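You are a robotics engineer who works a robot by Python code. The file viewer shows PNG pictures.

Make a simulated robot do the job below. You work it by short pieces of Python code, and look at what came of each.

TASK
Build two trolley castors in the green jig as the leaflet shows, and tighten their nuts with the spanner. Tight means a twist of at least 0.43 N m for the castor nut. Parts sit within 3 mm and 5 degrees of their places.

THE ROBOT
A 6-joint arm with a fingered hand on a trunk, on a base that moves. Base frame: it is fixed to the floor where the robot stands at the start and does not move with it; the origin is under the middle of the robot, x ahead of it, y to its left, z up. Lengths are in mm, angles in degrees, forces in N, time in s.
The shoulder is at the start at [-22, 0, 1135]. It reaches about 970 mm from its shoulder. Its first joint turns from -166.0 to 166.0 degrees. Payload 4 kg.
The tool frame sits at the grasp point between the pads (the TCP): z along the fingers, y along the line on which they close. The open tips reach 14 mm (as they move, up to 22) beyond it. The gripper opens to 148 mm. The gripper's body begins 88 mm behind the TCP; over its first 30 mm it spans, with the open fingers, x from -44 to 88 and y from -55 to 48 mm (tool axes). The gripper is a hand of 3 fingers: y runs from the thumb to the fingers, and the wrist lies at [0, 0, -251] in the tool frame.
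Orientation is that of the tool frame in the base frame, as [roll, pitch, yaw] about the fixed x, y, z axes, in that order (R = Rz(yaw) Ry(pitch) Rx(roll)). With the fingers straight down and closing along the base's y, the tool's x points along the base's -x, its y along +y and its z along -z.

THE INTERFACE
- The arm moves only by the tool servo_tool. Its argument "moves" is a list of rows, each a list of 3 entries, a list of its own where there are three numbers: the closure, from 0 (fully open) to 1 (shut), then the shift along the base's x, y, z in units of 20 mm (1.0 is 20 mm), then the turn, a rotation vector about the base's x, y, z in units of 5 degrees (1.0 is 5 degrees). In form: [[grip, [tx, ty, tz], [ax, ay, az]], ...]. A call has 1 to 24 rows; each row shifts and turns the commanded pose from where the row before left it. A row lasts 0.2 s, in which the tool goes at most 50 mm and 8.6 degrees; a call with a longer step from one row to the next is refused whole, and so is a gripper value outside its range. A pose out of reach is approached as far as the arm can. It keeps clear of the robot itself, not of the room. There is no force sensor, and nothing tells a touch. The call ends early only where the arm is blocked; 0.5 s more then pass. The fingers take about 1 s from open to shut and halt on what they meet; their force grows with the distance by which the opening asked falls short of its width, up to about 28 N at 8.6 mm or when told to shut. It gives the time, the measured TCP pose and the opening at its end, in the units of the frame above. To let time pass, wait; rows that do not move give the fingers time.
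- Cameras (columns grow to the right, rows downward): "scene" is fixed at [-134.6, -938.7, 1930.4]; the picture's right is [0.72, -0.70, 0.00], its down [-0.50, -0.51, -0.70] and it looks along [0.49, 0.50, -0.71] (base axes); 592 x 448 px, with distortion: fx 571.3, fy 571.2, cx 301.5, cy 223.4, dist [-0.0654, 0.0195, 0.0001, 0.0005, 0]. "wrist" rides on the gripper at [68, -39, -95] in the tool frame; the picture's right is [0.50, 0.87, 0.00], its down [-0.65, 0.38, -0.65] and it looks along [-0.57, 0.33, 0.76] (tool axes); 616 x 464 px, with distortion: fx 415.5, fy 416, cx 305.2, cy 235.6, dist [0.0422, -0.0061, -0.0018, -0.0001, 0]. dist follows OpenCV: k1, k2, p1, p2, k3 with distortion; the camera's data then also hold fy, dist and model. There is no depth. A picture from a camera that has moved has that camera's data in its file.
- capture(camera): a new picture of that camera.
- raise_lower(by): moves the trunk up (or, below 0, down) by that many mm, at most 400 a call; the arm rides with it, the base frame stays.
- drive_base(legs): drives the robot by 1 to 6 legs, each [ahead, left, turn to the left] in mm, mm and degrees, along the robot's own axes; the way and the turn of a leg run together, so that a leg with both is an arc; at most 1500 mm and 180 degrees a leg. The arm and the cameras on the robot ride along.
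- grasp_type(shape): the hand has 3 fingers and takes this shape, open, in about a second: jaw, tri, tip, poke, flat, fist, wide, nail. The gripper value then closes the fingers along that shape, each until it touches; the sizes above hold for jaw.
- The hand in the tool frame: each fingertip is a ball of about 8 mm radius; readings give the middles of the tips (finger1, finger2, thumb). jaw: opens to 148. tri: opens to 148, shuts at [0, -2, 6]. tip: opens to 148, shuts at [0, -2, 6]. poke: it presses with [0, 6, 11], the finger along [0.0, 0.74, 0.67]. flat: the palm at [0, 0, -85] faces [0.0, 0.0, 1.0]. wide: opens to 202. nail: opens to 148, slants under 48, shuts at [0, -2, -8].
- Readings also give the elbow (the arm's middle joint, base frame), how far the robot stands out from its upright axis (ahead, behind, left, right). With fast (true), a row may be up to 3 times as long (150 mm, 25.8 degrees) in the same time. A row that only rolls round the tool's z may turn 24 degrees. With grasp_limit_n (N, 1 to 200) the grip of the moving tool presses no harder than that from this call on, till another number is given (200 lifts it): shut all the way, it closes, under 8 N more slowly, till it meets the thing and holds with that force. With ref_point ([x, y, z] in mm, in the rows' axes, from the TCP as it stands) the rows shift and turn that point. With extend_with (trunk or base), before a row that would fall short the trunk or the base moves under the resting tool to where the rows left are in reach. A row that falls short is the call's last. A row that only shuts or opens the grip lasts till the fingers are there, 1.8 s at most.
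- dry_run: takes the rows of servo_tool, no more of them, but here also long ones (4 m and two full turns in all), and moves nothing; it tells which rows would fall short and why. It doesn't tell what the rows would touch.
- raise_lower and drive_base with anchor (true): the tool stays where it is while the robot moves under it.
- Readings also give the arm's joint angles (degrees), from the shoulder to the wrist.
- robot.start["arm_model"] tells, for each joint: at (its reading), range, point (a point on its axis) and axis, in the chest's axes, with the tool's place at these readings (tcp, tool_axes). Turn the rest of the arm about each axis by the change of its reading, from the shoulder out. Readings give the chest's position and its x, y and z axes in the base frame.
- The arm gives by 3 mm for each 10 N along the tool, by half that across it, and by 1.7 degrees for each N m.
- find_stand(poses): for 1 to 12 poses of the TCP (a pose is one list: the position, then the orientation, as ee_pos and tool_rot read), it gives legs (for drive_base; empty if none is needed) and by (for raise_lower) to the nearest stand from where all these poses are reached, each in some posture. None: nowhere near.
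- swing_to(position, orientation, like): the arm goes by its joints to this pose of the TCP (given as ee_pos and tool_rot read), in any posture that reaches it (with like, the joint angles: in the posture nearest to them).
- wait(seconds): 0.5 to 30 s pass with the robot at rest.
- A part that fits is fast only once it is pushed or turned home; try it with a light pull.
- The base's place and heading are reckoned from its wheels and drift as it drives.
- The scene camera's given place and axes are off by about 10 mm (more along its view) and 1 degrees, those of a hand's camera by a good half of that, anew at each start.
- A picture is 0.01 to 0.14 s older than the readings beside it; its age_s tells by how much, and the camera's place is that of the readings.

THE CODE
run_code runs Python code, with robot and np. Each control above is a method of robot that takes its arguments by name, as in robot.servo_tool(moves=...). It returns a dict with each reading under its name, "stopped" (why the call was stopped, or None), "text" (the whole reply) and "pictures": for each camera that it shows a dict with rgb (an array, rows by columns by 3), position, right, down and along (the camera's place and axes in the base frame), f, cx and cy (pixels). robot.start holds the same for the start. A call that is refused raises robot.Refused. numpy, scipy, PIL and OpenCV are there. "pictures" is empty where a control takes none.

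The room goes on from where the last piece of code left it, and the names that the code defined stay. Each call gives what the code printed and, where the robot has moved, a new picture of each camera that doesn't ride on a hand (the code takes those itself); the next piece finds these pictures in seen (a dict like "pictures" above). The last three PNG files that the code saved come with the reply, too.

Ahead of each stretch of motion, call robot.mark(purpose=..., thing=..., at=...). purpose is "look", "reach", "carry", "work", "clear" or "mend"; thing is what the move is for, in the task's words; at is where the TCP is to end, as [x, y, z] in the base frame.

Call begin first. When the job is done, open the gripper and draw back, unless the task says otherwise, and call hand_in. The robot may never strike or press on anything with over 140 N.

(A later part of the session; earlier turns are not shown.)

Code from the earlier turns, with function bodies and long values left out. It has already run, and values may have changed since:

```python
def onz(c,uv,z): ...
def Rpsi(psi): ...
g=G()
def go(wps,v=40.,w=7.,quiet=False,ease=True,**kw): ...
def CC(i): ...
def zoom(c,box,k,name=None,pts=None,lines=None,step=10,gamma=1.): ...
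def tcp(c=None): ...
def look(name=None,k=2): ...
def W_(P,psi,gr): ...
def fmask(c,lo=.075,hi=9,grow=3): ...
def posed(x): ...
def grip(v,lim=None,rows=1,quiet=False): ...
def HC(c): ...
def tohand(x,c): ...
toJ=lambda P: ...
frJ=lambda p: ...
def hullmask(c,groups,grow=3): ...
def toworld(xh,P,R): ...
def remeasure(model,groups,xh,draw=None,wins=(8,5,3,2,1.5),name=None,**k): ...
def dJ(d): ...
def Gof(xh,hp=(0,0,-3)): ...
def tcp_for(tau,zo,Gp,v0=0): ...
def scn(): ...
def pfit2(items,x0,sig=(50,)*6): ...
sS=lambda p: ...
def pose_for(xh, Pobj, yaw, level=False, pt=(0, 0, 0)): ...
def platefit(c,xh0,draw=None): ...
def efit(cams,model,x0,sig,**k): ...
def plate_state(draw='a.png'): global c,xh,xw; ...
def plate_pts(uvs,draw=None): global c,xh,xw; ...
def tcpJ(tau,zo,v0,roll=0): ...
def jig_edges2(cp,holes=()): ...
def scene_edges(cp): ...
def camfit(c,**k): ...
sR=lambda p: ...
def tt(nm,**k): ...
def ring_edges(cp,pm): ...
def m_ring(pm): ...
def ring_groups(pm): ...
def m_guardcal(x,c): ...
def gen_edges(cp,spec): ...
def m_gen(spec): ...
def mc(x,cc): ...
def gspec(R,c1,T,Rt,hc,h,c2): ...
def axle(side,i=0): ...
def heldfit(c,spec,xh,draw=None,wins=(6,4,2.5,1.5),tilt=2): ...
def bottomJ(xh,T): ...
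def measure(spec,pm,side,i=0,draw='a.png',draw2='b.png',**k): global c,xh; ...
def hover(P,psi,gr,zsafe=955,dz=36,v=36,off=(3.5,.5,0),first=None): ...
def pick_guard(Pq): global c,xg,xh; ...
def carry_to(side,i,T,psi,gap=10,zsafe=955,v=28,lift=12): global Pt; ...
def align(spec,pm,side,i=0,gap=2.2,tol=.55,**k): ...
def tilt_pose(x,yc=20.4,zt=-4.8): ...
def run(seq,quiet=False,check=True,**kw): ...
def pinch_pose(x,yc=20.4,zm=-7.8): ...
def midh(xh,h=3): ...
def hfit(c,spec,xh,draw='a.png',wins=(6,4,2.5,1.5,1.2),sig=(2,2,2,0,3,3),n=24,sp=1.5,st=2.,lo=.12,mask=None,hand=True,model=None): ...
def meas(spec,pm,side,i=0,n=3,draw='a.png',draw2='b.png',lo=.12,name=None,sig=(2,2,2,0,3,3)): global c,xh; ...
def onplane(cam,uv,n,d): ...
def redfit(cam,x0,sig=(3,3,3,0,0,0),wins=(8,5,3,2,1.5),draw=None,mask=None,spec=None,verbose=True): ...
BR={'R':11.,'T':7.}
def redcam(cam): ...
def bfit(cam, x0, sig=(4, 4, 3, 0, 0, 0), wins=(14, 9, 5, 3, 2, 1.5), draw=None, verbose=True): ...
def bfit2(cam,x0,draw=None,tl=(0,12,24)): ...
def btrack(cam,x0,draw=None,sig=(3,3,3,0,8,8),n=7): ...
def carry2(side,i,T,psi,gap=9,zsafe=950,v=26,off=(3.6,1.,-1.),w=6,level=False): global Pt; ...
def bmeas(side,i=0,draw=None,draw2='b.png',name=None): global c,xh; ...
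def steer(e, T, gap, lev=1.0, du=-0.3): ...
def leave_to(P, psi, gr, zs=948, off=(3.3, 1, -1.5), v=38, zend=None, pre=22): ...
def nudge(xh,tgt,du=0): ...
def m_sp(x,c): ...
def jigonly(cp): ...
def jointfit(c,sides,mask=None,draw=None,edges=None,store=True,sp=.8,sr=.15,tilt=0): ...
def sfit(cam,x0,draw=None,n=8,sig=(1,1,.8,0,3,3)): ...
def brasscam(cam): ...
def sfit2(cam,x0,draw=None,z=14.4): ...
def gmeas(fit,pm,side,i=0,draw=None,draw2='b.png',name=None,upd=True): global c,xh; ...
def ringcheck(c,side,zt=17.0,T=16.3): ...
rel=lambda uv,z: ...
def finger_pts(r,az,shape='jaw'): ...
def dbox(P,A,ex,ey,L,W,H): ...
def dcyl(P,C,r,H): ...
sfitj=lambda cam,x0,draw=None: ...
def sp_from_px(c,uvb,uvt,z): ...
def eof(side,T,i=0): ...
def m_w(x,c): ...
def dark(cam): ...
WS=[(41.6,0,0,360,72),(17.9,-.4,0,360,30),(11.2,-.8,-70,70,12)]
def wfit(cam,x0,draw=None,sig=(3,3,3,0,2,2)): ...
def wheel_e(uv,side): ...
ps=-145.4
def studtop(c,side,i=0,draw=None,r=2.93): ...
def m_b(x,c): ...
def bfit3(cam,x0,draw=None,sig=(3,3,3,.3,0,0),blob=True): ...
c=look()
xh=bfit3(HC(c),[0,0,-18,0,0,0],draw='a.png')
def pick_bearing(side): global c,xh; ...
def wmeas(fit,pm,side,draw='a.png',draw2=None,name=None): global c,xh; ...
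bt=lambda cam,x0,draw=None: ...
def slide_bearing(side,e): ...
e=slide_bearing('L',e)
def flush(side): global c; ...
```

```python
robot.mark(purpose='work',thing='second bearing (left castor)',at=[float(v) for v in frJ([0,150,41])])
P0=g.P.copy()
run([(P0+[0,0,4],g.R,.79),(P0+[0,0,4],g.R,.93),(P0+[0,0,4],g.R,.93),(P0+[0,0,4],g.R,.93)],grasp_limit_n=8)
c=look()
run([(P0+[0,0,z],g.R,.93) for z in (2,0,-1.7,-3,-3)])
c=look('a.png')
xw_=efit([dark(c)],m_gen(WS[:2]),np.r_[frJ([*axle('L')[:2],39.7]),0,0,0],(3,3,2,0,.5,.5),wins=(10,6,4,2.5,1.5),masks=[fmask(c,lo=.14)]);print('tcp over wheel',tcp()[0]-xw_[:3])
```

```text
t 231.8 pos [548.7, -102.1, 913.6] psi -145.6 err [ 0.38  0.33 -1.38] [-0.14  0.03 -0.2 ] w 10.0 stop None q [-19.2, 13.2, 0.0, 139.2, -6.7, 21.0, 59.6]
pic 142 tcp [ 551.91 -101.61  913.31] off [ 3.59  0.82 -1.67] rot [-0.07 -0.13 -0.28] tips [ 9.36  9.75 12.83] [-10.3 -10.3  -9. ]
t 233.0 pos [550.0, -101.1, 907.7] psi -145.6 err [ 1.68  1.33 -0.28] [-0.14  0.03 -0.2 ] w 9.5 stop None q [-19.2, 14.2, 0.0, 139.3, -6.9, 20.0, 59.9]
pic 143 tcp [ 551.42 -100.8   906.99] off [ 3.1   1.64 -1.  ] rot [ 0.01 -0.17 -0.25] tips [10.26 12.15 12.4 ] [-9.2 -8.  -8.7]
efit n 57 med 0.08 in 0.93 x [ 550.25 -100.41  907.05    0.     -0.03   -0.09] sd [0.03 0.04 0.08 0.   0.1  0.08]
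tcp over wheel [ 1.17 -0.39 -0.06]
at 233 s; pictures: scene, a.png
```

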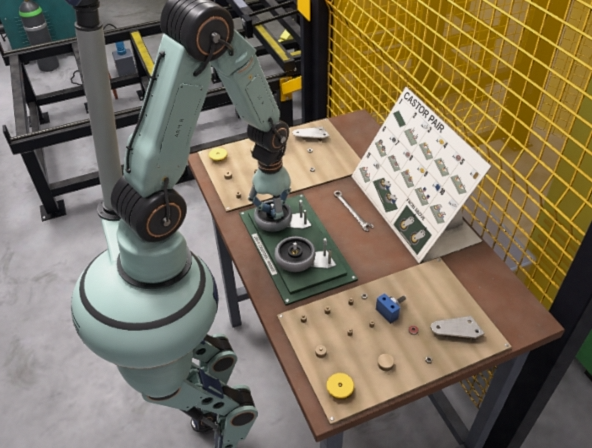

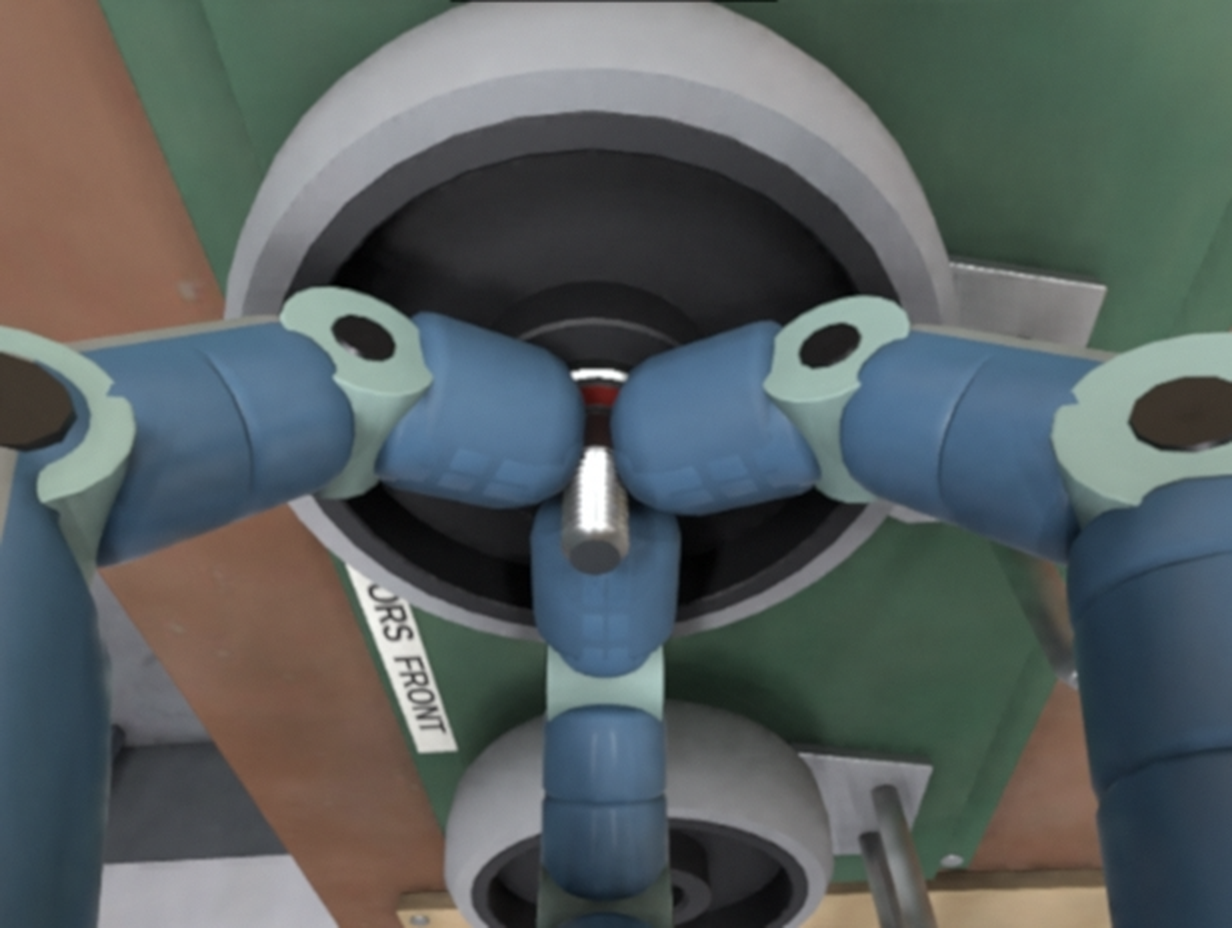

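```python
robot.mark(purpose='clear',thing='second bearing (left castor)',at=[float(v) for v in frJ([0,150,80])])
run([(g.P+[0,0,3],g.R,.86),(g.P+[0,0,7],g.R,.79),(g.P+[0,0,10],g.R,.79)])
flush('L')
```

```text
t 234.1 pos [548.1, -101.4, 918.0] psi -145.6 err [-0.22  1.03  0.02] [-0.14  0.03 -0.2 ] w 30.5 stop None q [-19.2, 12.6, 0.0, 139.3, -6.5, 21.6, 59.4]
pic 144 tcp [ 550.76 -102.63  917.67] off [ 2.44 -0.2  -0.31] rot [-0.01 -0.07 -0.24] tips [22.9  23.28 23.  ] [-8.5 -8.6 -8.2]
efit n 70 med 0.11 in 0.89 x [ 550.04 -101.8   908.26    0.      0.03    0.06] sd [0.03 0.03 0.08 0.   0.1  0.08]
efit n 64 med 0.13 in 0.94 x [ 549.94 -102.68  908.33    0.      0.01   -0.32] sd [0.09 0.2  0.3  0.   0.51 0.49]
bearing top - wheel top [-0.1  -0.88  0.08] [ 0.01 -0.32]
at 234 s; pictures: scene, w.png, b.png
```

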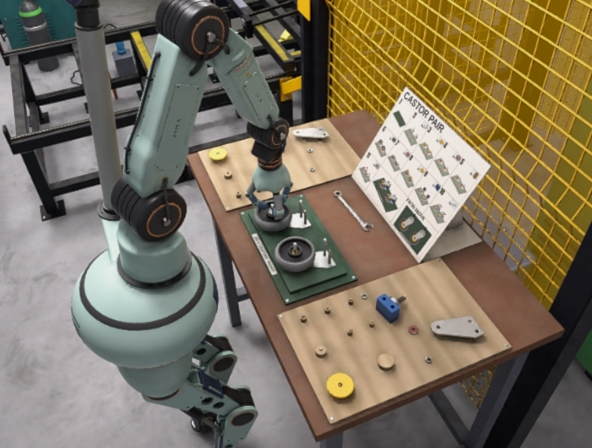

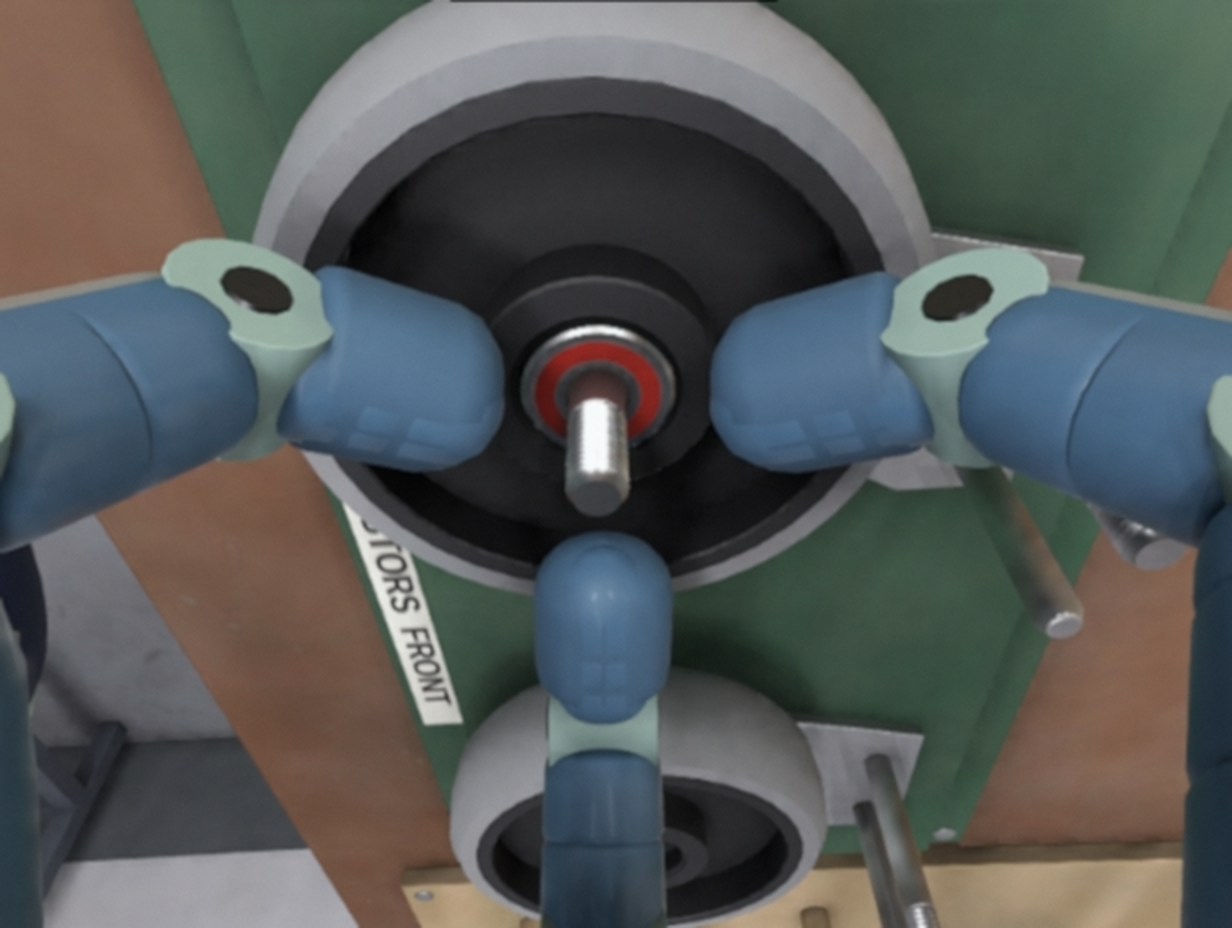

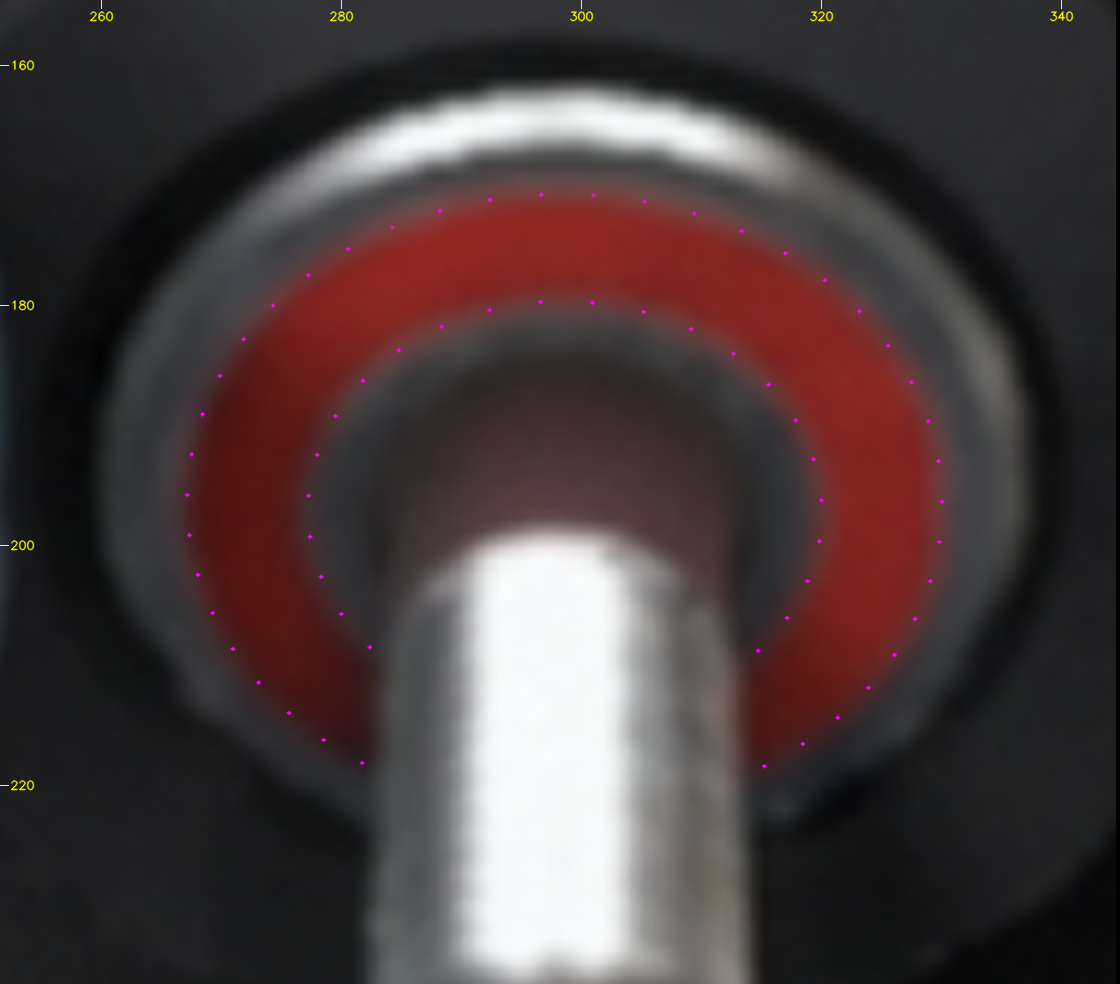

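```python
Pb=np.array([541.5,-569.8,863.3]);ps=-128.4
robot.mark(purpose='reach',thing='second bearing (right castor)',at=[float(v) for v in Pb-[0,0,3]])
d=Pb[:2]-g.P[:2];u_=d/np.linalg.norm(d);g.off=np.array([3.,1.,0.]);Rt=Rpsi(ps);P0=g.P.copy()
go([(np.r_[P0[:2],940],g.R,.79),(np.r_[P0[:2]+25*u_,950],g.R,.79),W_(np.r_[Pb[:2]-45*u_,945],Rt,.79),W_(np.r_[Pb[:2]-4*u_,922],Rt,.79),W_(Pb+[0,0,26],Rt,.79)],v=36)
c=look('w.png');xb=bfit3(c,np.r_[Pb,0,0,0]);xh=tohand(xb,c);xh[3]=0;print(toJ(xb[:3]),xh)
```

```text
t 237.6 pos [539.2, -569.8, 887.2] psi -128.9 err [ 0.7  1.  -2.1] [-0.12 -0.16 -0.5 ] w 30.7 stop None q [36.1, 42.2, 0.0, 87.3, 5.8, 44.8, -22.4]
pic 145 tcp [ 541.21 -570.28  887.08] off [ 2.71  0.52 -2.22] rot [-0.07 -0.07 -0.52] tips [22.9  22.84 23.  ] [-8.5 -8.3 -8.2]
efit n 80 med 0.05 in 1.00 x [ 542.92 -571.01  862.53    0.05    0.      0.  ] sd [0.02 0.13 0.21 0.02 0.   0.  ]
[ 164.72 -290.78   -6.14] [ -0.51   1.75 -24.55   0.    -0.1    0.01]
at 238 s; pictures: scene, w.png
```

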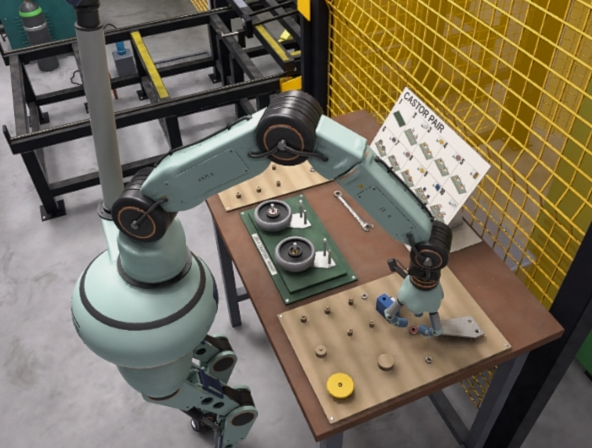

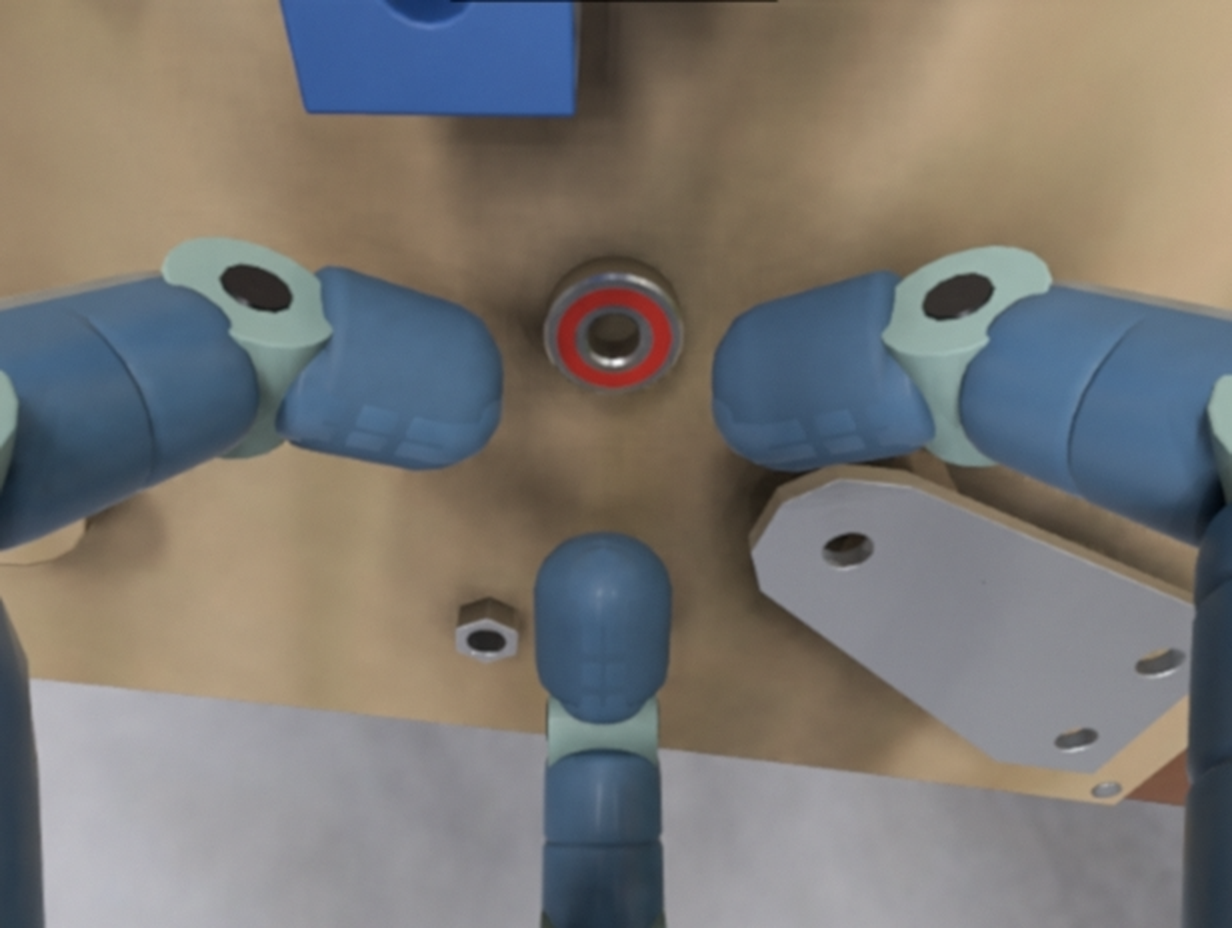

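```python
pick_bearing('R')
```

```text
t 238.9 pos [540.3, -570.9, 860.7] psi -128.9 err [ 1.15  0.17 -0.95] [-0.2  -0.09 -0.5 ] w 30.7 stop None q [35.8, 45.1, 0.0, 87.0, 6.0, 42.2, -22.4]
pic 146 tcp [ 541.49 -571.44  860.74] off [ 2.34 -0.37 -0.91] rot [-0.12 -0.11 -0.59] tips [22.9  22.84 23.  ] [-8.5 -8.3 -8.2]
efit n 80 med 0.07 in 1.00 x [0.97 0.17 3.02 0.08 0.   0.  ] sd [0.1  0.06 0.15 0.01 0.   0.  ]
t 240.2 pos [542.6, -569.9, 860.7] psi -128.9 err [ 3.45  1.17 -0.95] [-0.27 -0.17 -0.5 ] w 16.9 stop None q [35.8, 45.0, 0.0, 87.0, 6.0, 42.2, -22.4]
pic 147 tcp [ 543.5  -569.85  861.95] off [4.35 1.22 0.3 ] rot [-0.12 -0.09 -0.56] tips [15.72 15.41 16.2 ] [-8.4 -7.9 -9.1]
efit n 64 med 0.22 in 0.94 x [ 0.56  0.34  2.82  0.   -0.25  0.34] sd [0.3  0.18 0.43 0.   0.47 0.49]
[ 0.56  0.34  2.82  0.   -0.25  0.34]
t 241.4 pos [538.1, -570.5, 885.2] psi -128.9 err [-1.05  0.57 -0.45] [-0.27 -0.17 -0.5 ] w 17.7 stop None q [36.1, 42.5, 0.0, 87.4, 5.9, 44.3, -22.4]
pic 148 tcp [ 541.53 -570.01  884.41] off [ 2.38  1.06 -1.24] rot [-0.09 -0.07 -0.51] tips [16.1  16.52 16.8 ] [-9.  -8.8 -8.7]
efit n 64 med 0.14 in 0.95 x [0.27 0.01 2.75 0.   0.03 0.05] sd [0.28 0.17 0.41 0.   0.43 0.46]
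[0.27 0.01 2.75 0.   0.03 0.05] 17.7
at 241 s; pictures: scene, w.png, b.png
```

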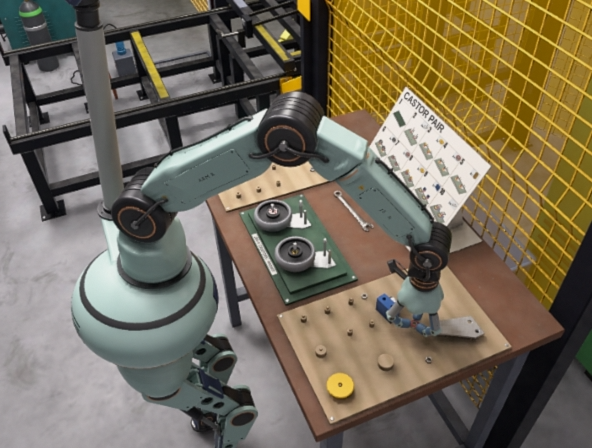

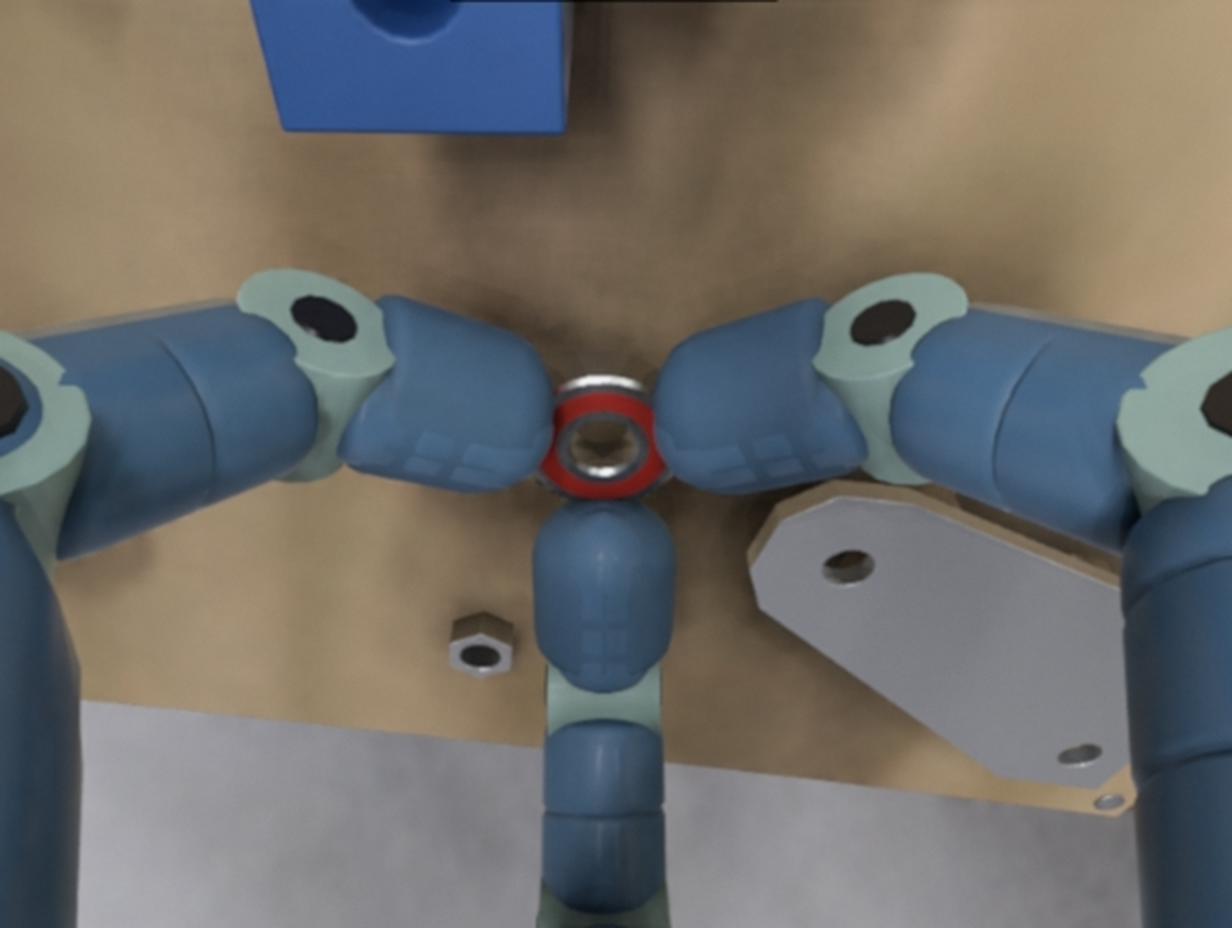

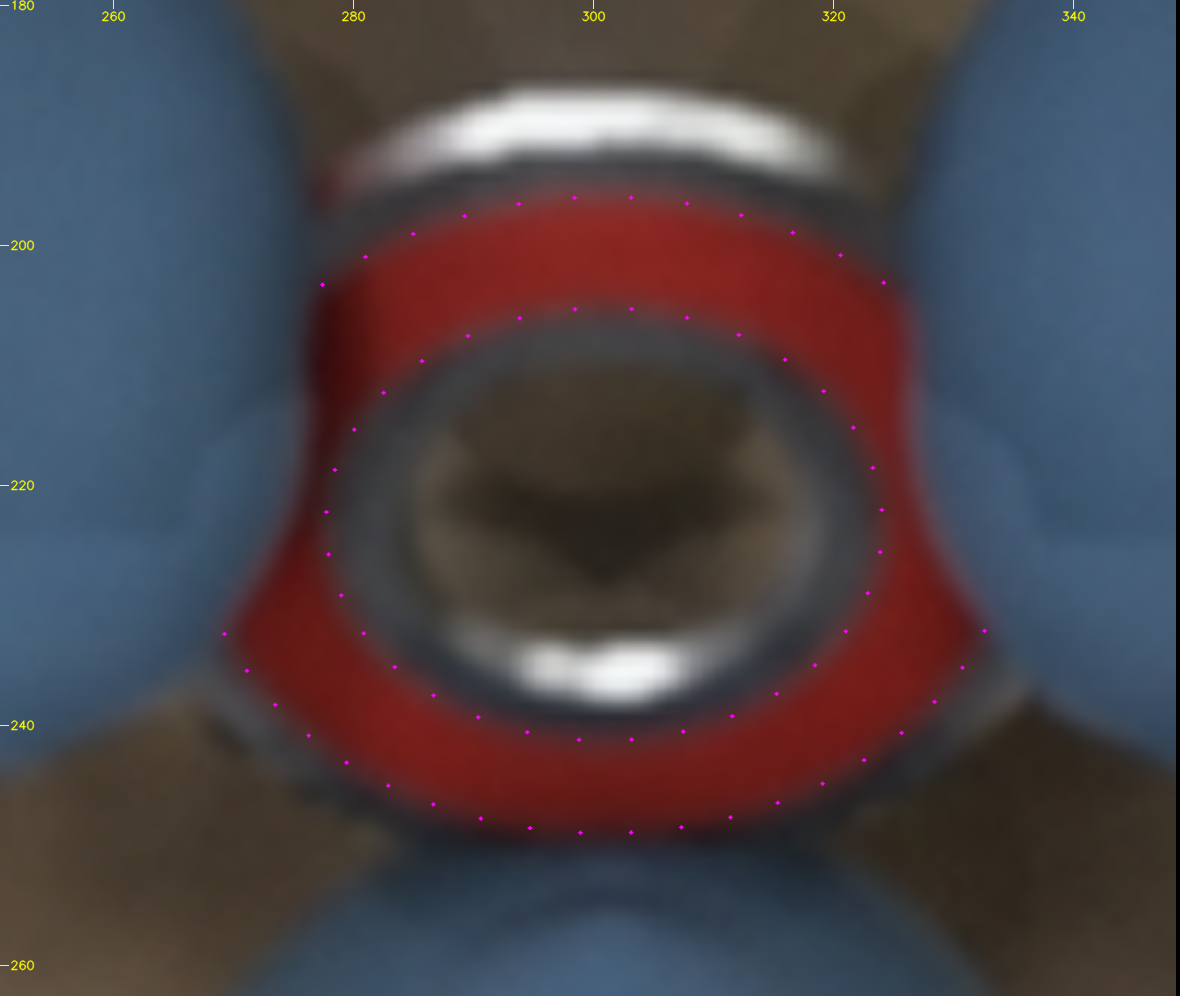

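```python
carry2('R',0,7,ps,gap=8,off=(2.8,2.5,-2.),v=28)
e=wmeas(bt,BR,'R')
assert np.hypot(*e[:2])<6 and .5<xh[2]<4
go([(g.P+dJ([-e[0]*.7-.3,-e[1]*.7,3.-e[2]]),g.R,g.grip)],v=3.5,ease=False)
e=wmeas(bt,BR,'R',draw2='b.png')
```

```text
t 244.9 pos [492.5, -240.2, 943.9] psi -128.9 err [-0.16  1.66 -0.77] [-0.2  -0.09 -0.5 ] w 0.1 stop None q [8.6, 6.2, 0.0, 141.5, 2.0, 25.2, 7.3]
pic 149 tcp [ 495.   -239.81  943.4 ] off [ 2.35  2.05 -1.27] rot [-0.16 -0.12 -0.59] tips [8.04 8.71 7.5 ] [-7.5 -7.3 -7. ]
efit n 0 med nan in nan x [0.27 0.01 2.75 0.   0.03 0.05] sd [3. 3. 3. 0. 8. 8.]
efit n 64 med 0.11 in 0.91 x [ 496.55 -239.11  907.09    0.     -0.01   -0.04] sd [0.02 0.03 0.1  0.   0.27 0.18]
wheel [ 0.39  1.3  38.42] bottom - stud top [-1.24 -1.49  9.95] tilt [-0.15 -0.17] xh [0.27 0.01 2.75 0.   0.03 0.05]
t 245.9 pos [494.6, -240.2, 936.0] psi -128.9 err [ 1.04  0.9  -1.71] [-0.06 -0.08 -0.5 ] w 0.1 stop None q [8.5, 7.6, 0.0, 141.5, 2.3, 23.8, 7.1]
pic 150 tcp [ 496.09 -238.84  936.62] off [ 2.52  2.26 -1.09] rot [-0.1  -0.03 -0.42] tips [8.04 8.71 7.5 ] [-7.5 -7.3 -7. ]
efit n 0 med nan in nan x [0.27 0.01 2.75 0.   0.03 0.05] sd [3. 3. 3. 0. 8. 8.]
efit n 55 med 0.08 in 0.89 x [ 496.4  -239.11  908.03    0.     -0.37    0.15] sd [0.02 0.03 0.12 0.   0.31 0.2 ]
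wheel [ 0.25  1.24 39.36] bottom - stud top [-0.45 -0.12  2.24] tilt [-0.08 -0.08] xh [0.27 0.01 2.75 0.   0.03 0.05]
at 246 s; pictures: scene, b.png, a.png
```

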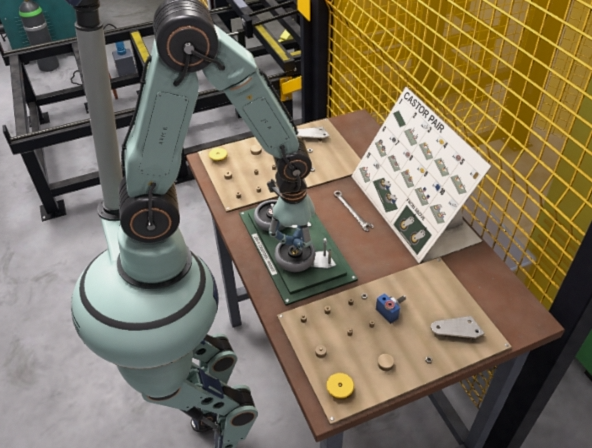

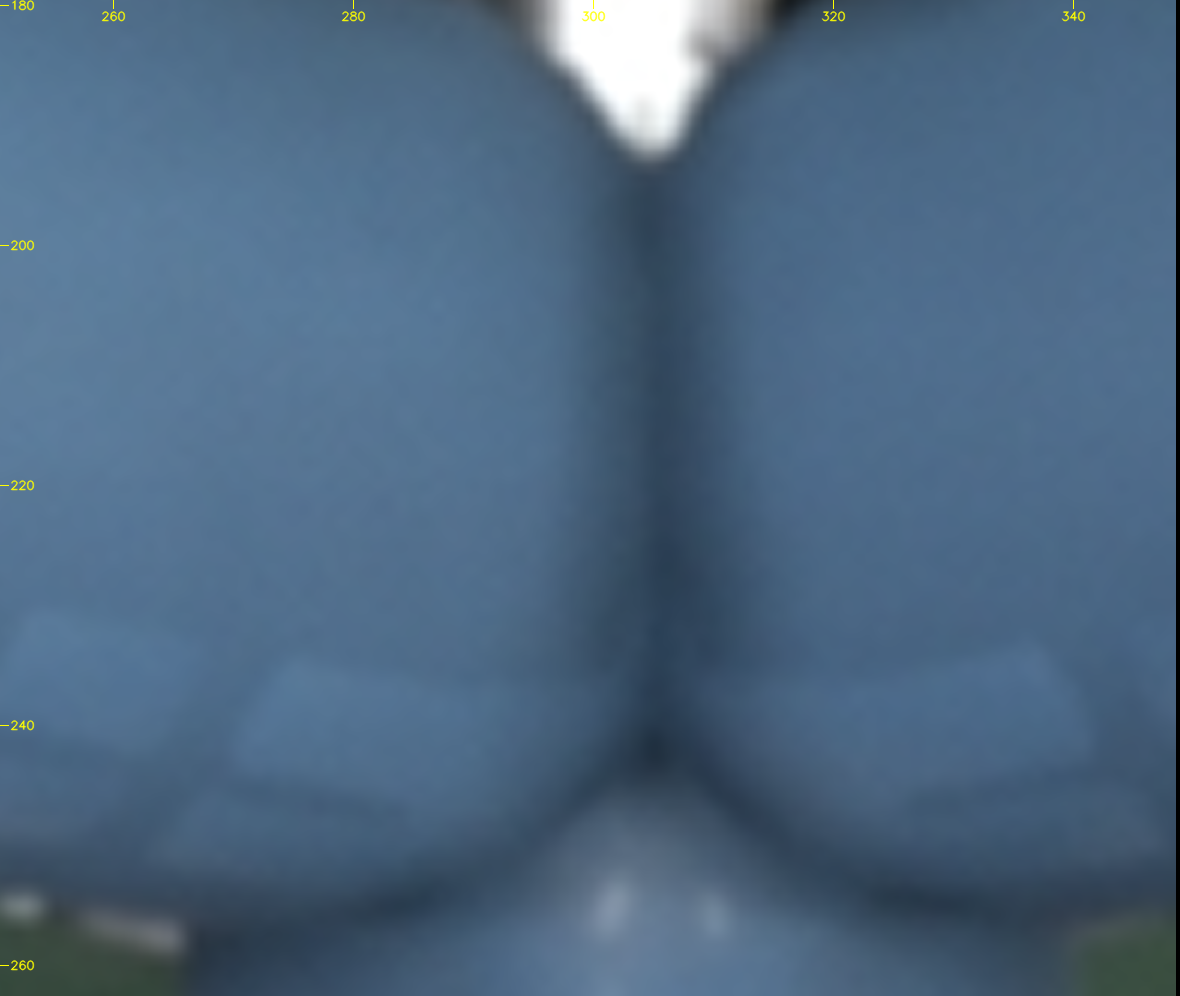

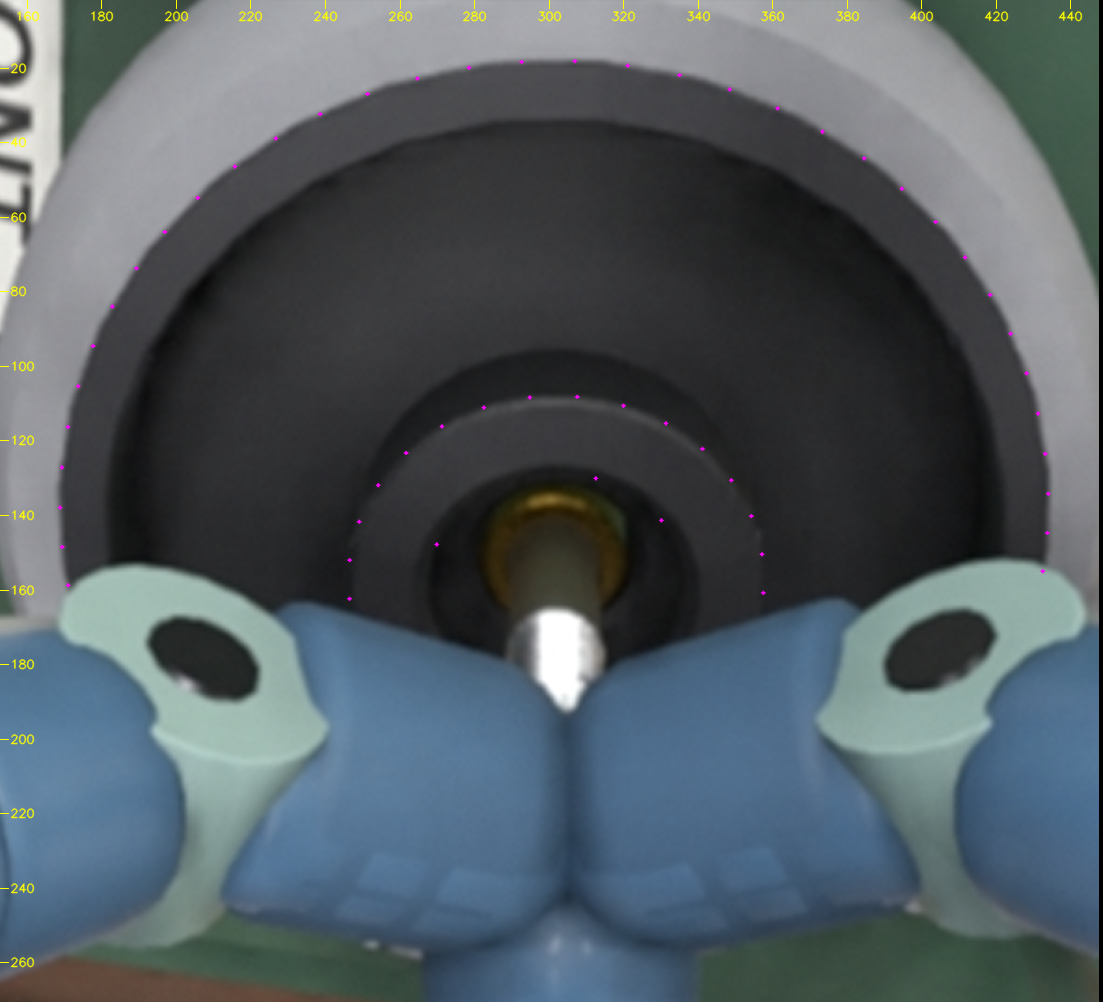

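```python
SC=scn();zoom(SC,(355,275,425,335),14,'a.png');zoom(CC(150),(330,300,616,464),4,'b.png')
```

```text
at 246 s; pictures: a.png, b.png
```

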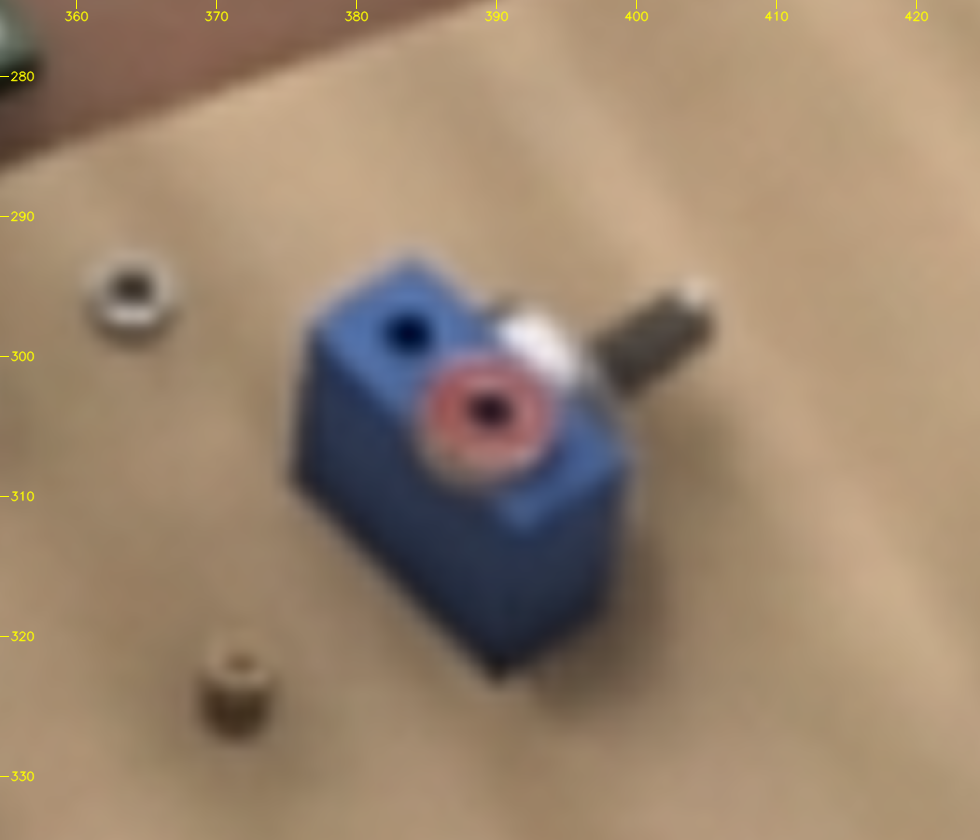

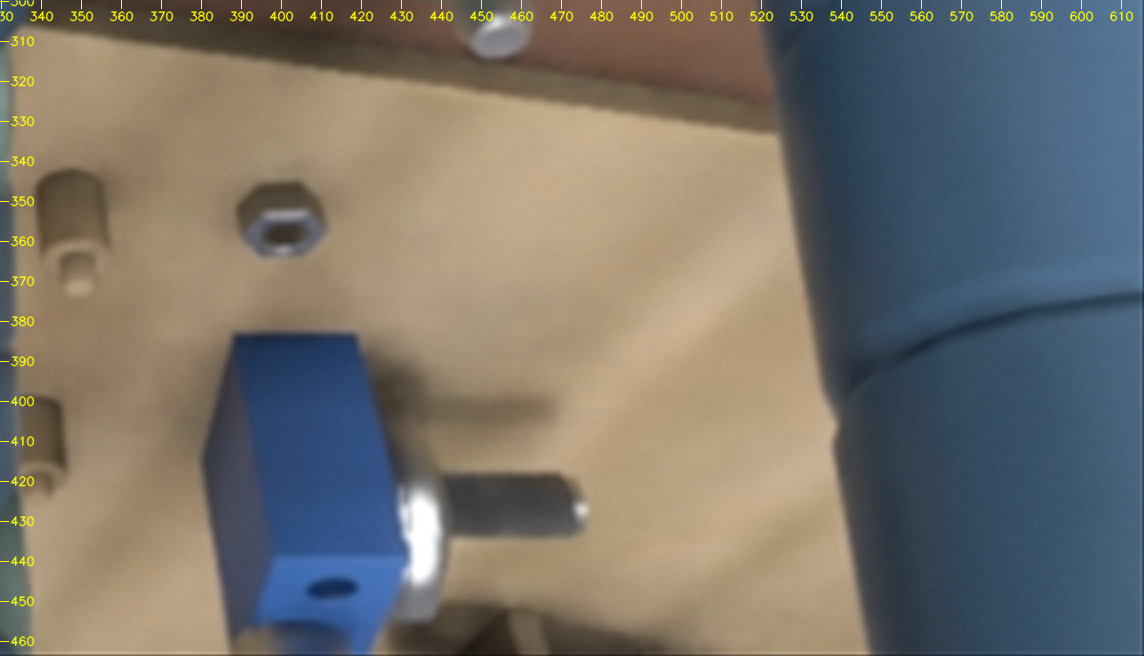

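```python
Pb=onz(SC,(389.6,303.8),906.2);print(Pb,toJ(Pb))
robot.mark(purpose='mend',thing='second bearing (right castor)',at=[float(v) for v in Pb-[0,0,3]])
d=Pb[:2]-g.P[:2];u_=d/np.linalg.norm(d);g.off=np.array([2.8,.5,-1.]);P0=g.P.copy()
go([(np.r_[P0[:2]+15*u_,948],g.R,.9),W_(np.r_[Pb[:2]-30*u_,945],g.R,.79),W_(Pb+[0,0,20],g.R,.79)],v=34,grasp_limit_n=8)
c=look('w.png');xb=bfit3(c,np.r_[Pb,0,0,0],sig=(4,4,3,.3,3,3),draw='a.png');xh=tohand(xb,c);xh[3]=0;print(toJ(xb[:3]),xh)
```

```text
[ 530.96 -506.11  906.2 ] [ 129.89 -234.72   37.53]
t 248.2 pos [527.9, -508.2, 925.0] psi -128.9 err [-0.26 -1.59 -2.2 ] [ 0.06  0.08 -0.5 ] w 29.9 stop None q [33.6, 31.5, 0.0, 101.0, 5.8, 41.8, -20.1]
pic 151 tcp [ 530.16 -506.94  925.38] off [ 2.   -0.32 -1.82] rot [ 0.02 -0.01 -0.49] tips [22.68 22.36 23.31] [-8.7 -7.8 -8.8]
efit n 80 med 0.06 in 1.00 x [ 531.53 -508.22  905.38    0.01   -0.57    0.06] sd [0.03 0.19 0.3  0.01 0.43 0.43]
[ 131.19 -236.47   36.71] [  0.14   1.88 -19.99   0.     0.31  -0.5 ]
at 248 s; pictures: scene, w.png, a.png
```

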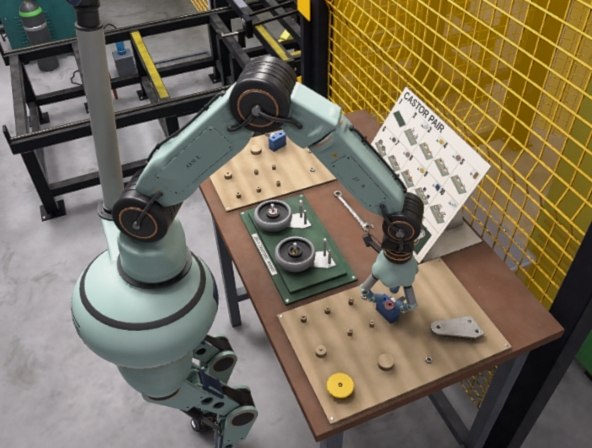

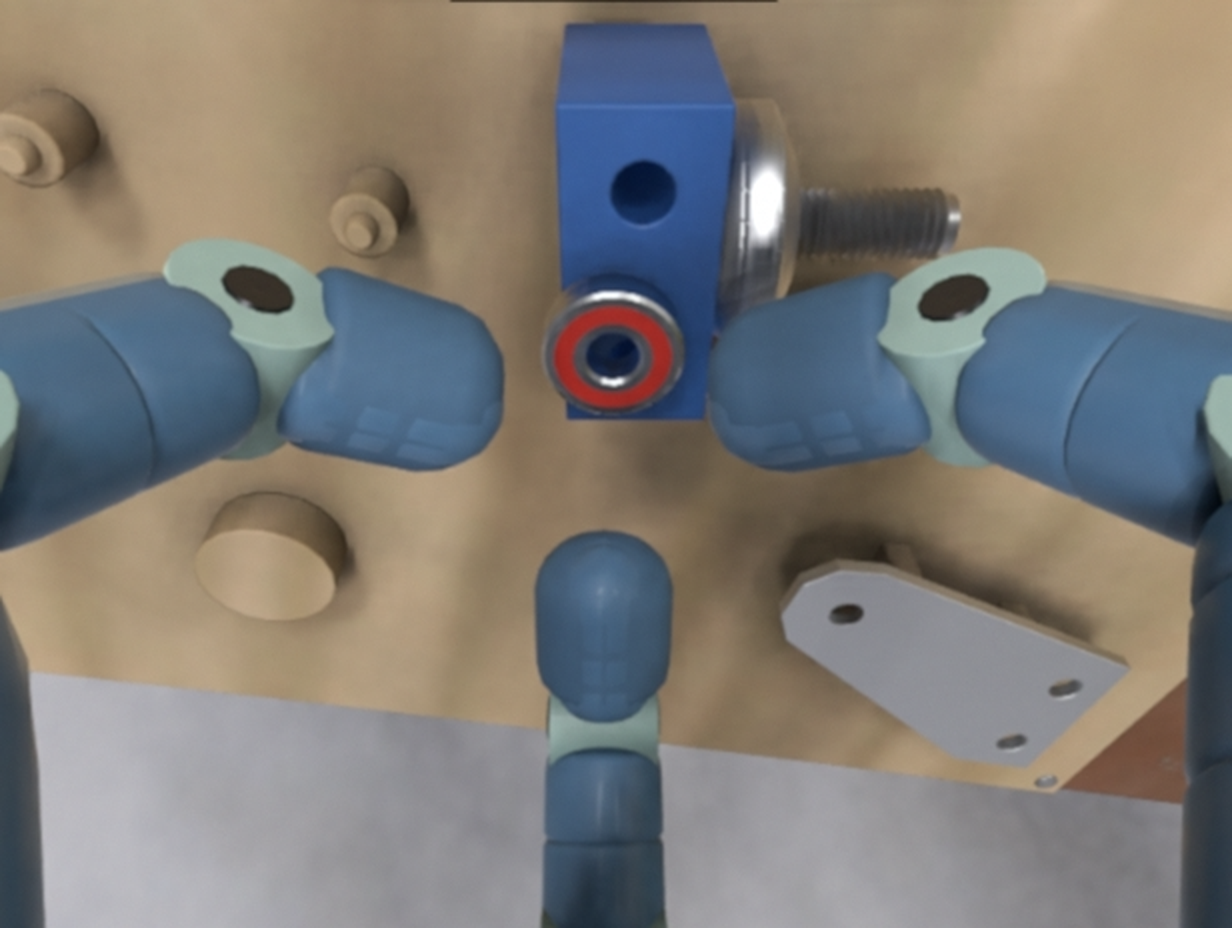

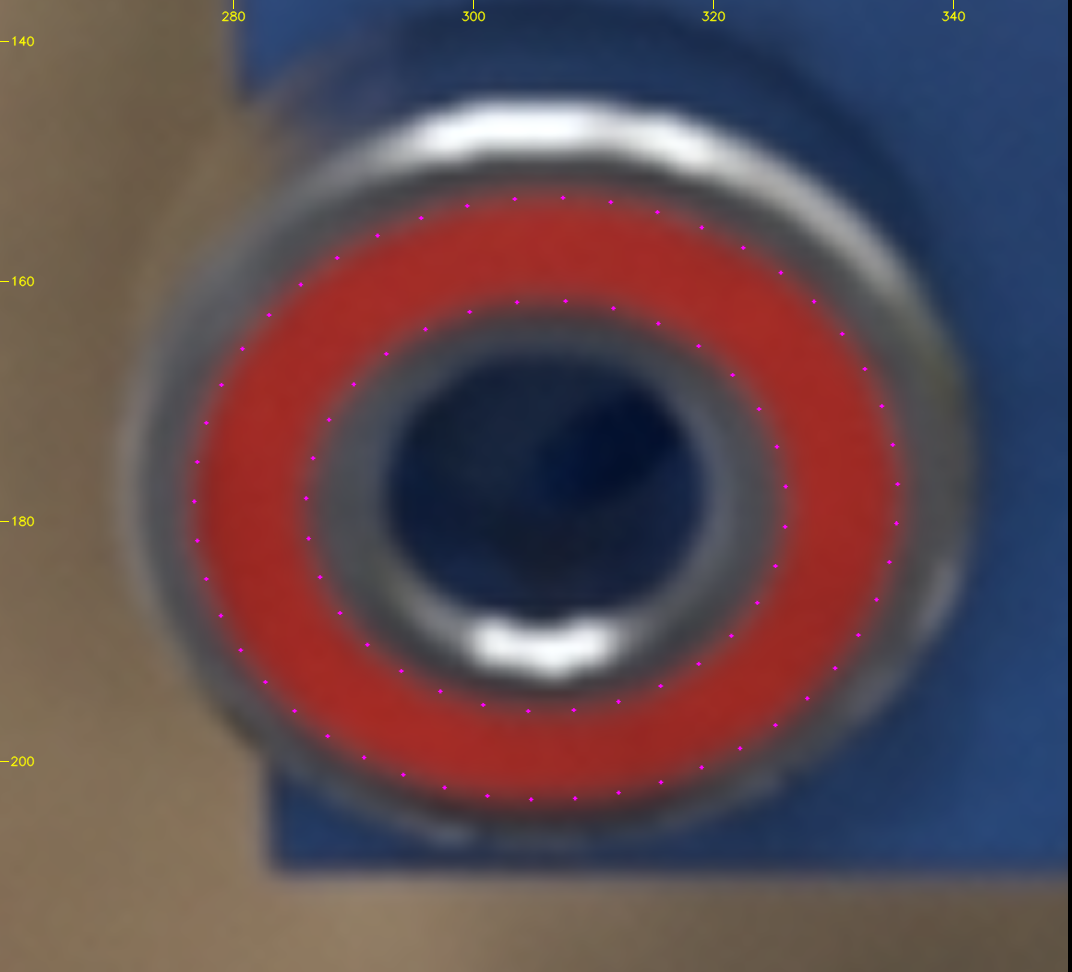

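```python
Pn=nudge(xh*[.55,.55,1,0,0,0],[0,0,3.4],-.3)
go([(np.r_[Pn[:2],Pn[2]+10],g.R,g.grip),(Pn,g.R,g.grip)],v=8)
c=look();xh=bfit3(HC(c),[0,0,3,0,0,0])
if np.hypot(*xh[:2])>1.6 or not 2.9<xh[2]<4.4:
    go([(nudge(xh*[.7,.7,1,0,0,0],[0,0,3.5]),g.R,g.grip)],v=4,ease=False);c=look();xh=bfit3(HC(c),[0,0,3,0,0,0])
assert np.hypot(*xh[:2])<2.2 and 2.6<xh[2]<4.8
grip(1.,5)
c=look();xh=btrack(HC(c),[0,0,xh[2],0,0,0],n=4);print(xh)
assert 13<g.last['width']<21
go([(g.P+[0,0,10],g.R,g.grip)],v=5)
c=look('w.png');xh=btrack(HC(c),xh,n=4,draw='b.png');print(xh,g.last['width'])
```

```text
t 249.3 pos [528.5, -506.8, 903.0] psi -128.9 err [-0.14  0.41 -0.81] [-0.08  0.06 -0.5 ] w 29.9 stop None q [33.4, 33.8, 0.0, 101.4, 6.1, 38.9, -20.3]
pic 152 tcp [ 531.01 -506.6   902.01] off [ 2.37  0.6  -1.8 ] rot [-0.08 -0.02 -0.46] tips [22.68 22.36 23.31] [-8.7 -7.8 -8.8]
efit n 80 med 0.05 in 1.00 x [-0.66  0.67  3.32  0.04  0.    0.  ] sd [0.1  0.06 0.14 0.01 0.   0.  ]
t 250.8 pos [529.5, -507.3, 903.0] psi -128.9 err [ 0.86 -0.09 -0.81] [-0.2  -0.09 -0.5 ] w 16.8 stop None q [33.4, 33.7, 0.0, 101.4, 6.1, 39.0, -20.3]
pic 153 tcp [ 529.18 -506.76  902.67] off [ 0.54  0.45 -1.14] rot [-0.12  0.01 -0.52] tips [16.15 14.54 15.5 ] [-8.5 -8.4 -9. ]
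efit n 62 med 0.16 in 1.00 x [-0.83  0.22  3.2   0.   -0.47  0.61] sd [0.29 0.18 0.42 0.   0.42 0.48]
[-0.83  0.22  3.2   0.   -0.47  0.61]
t 251.7 pos [528.9, -505.5, 912.6] psi -128.9 err [ 0.26  1.71 -1.21] [-0.14 -0.02 -0.5 ] w 16.2 stop None q [33.3, 32.6, 0.0, 101.4, 5.9, 40.1, -20.0]
pic 154 tcp [ 531.9  -504.85  912.78] off [ 3.26  2.36 -1.03] rot [-0.06 -0.05 -0.58] tips [16.15 14.54 15.91] [-8.5 -8.4 -8.7]
efit n 62 med 0.13 in 1.00 x [-0.34  0.13  2.45  0.    0.73 -1.15] sd [0.29 0.18 0.43 0.   0.45 0.51]
[-0.34  0.13  2.45  0.    0.73 -1.15] 16.2
at 252 s; pictures: scene, w.png, b.png
```

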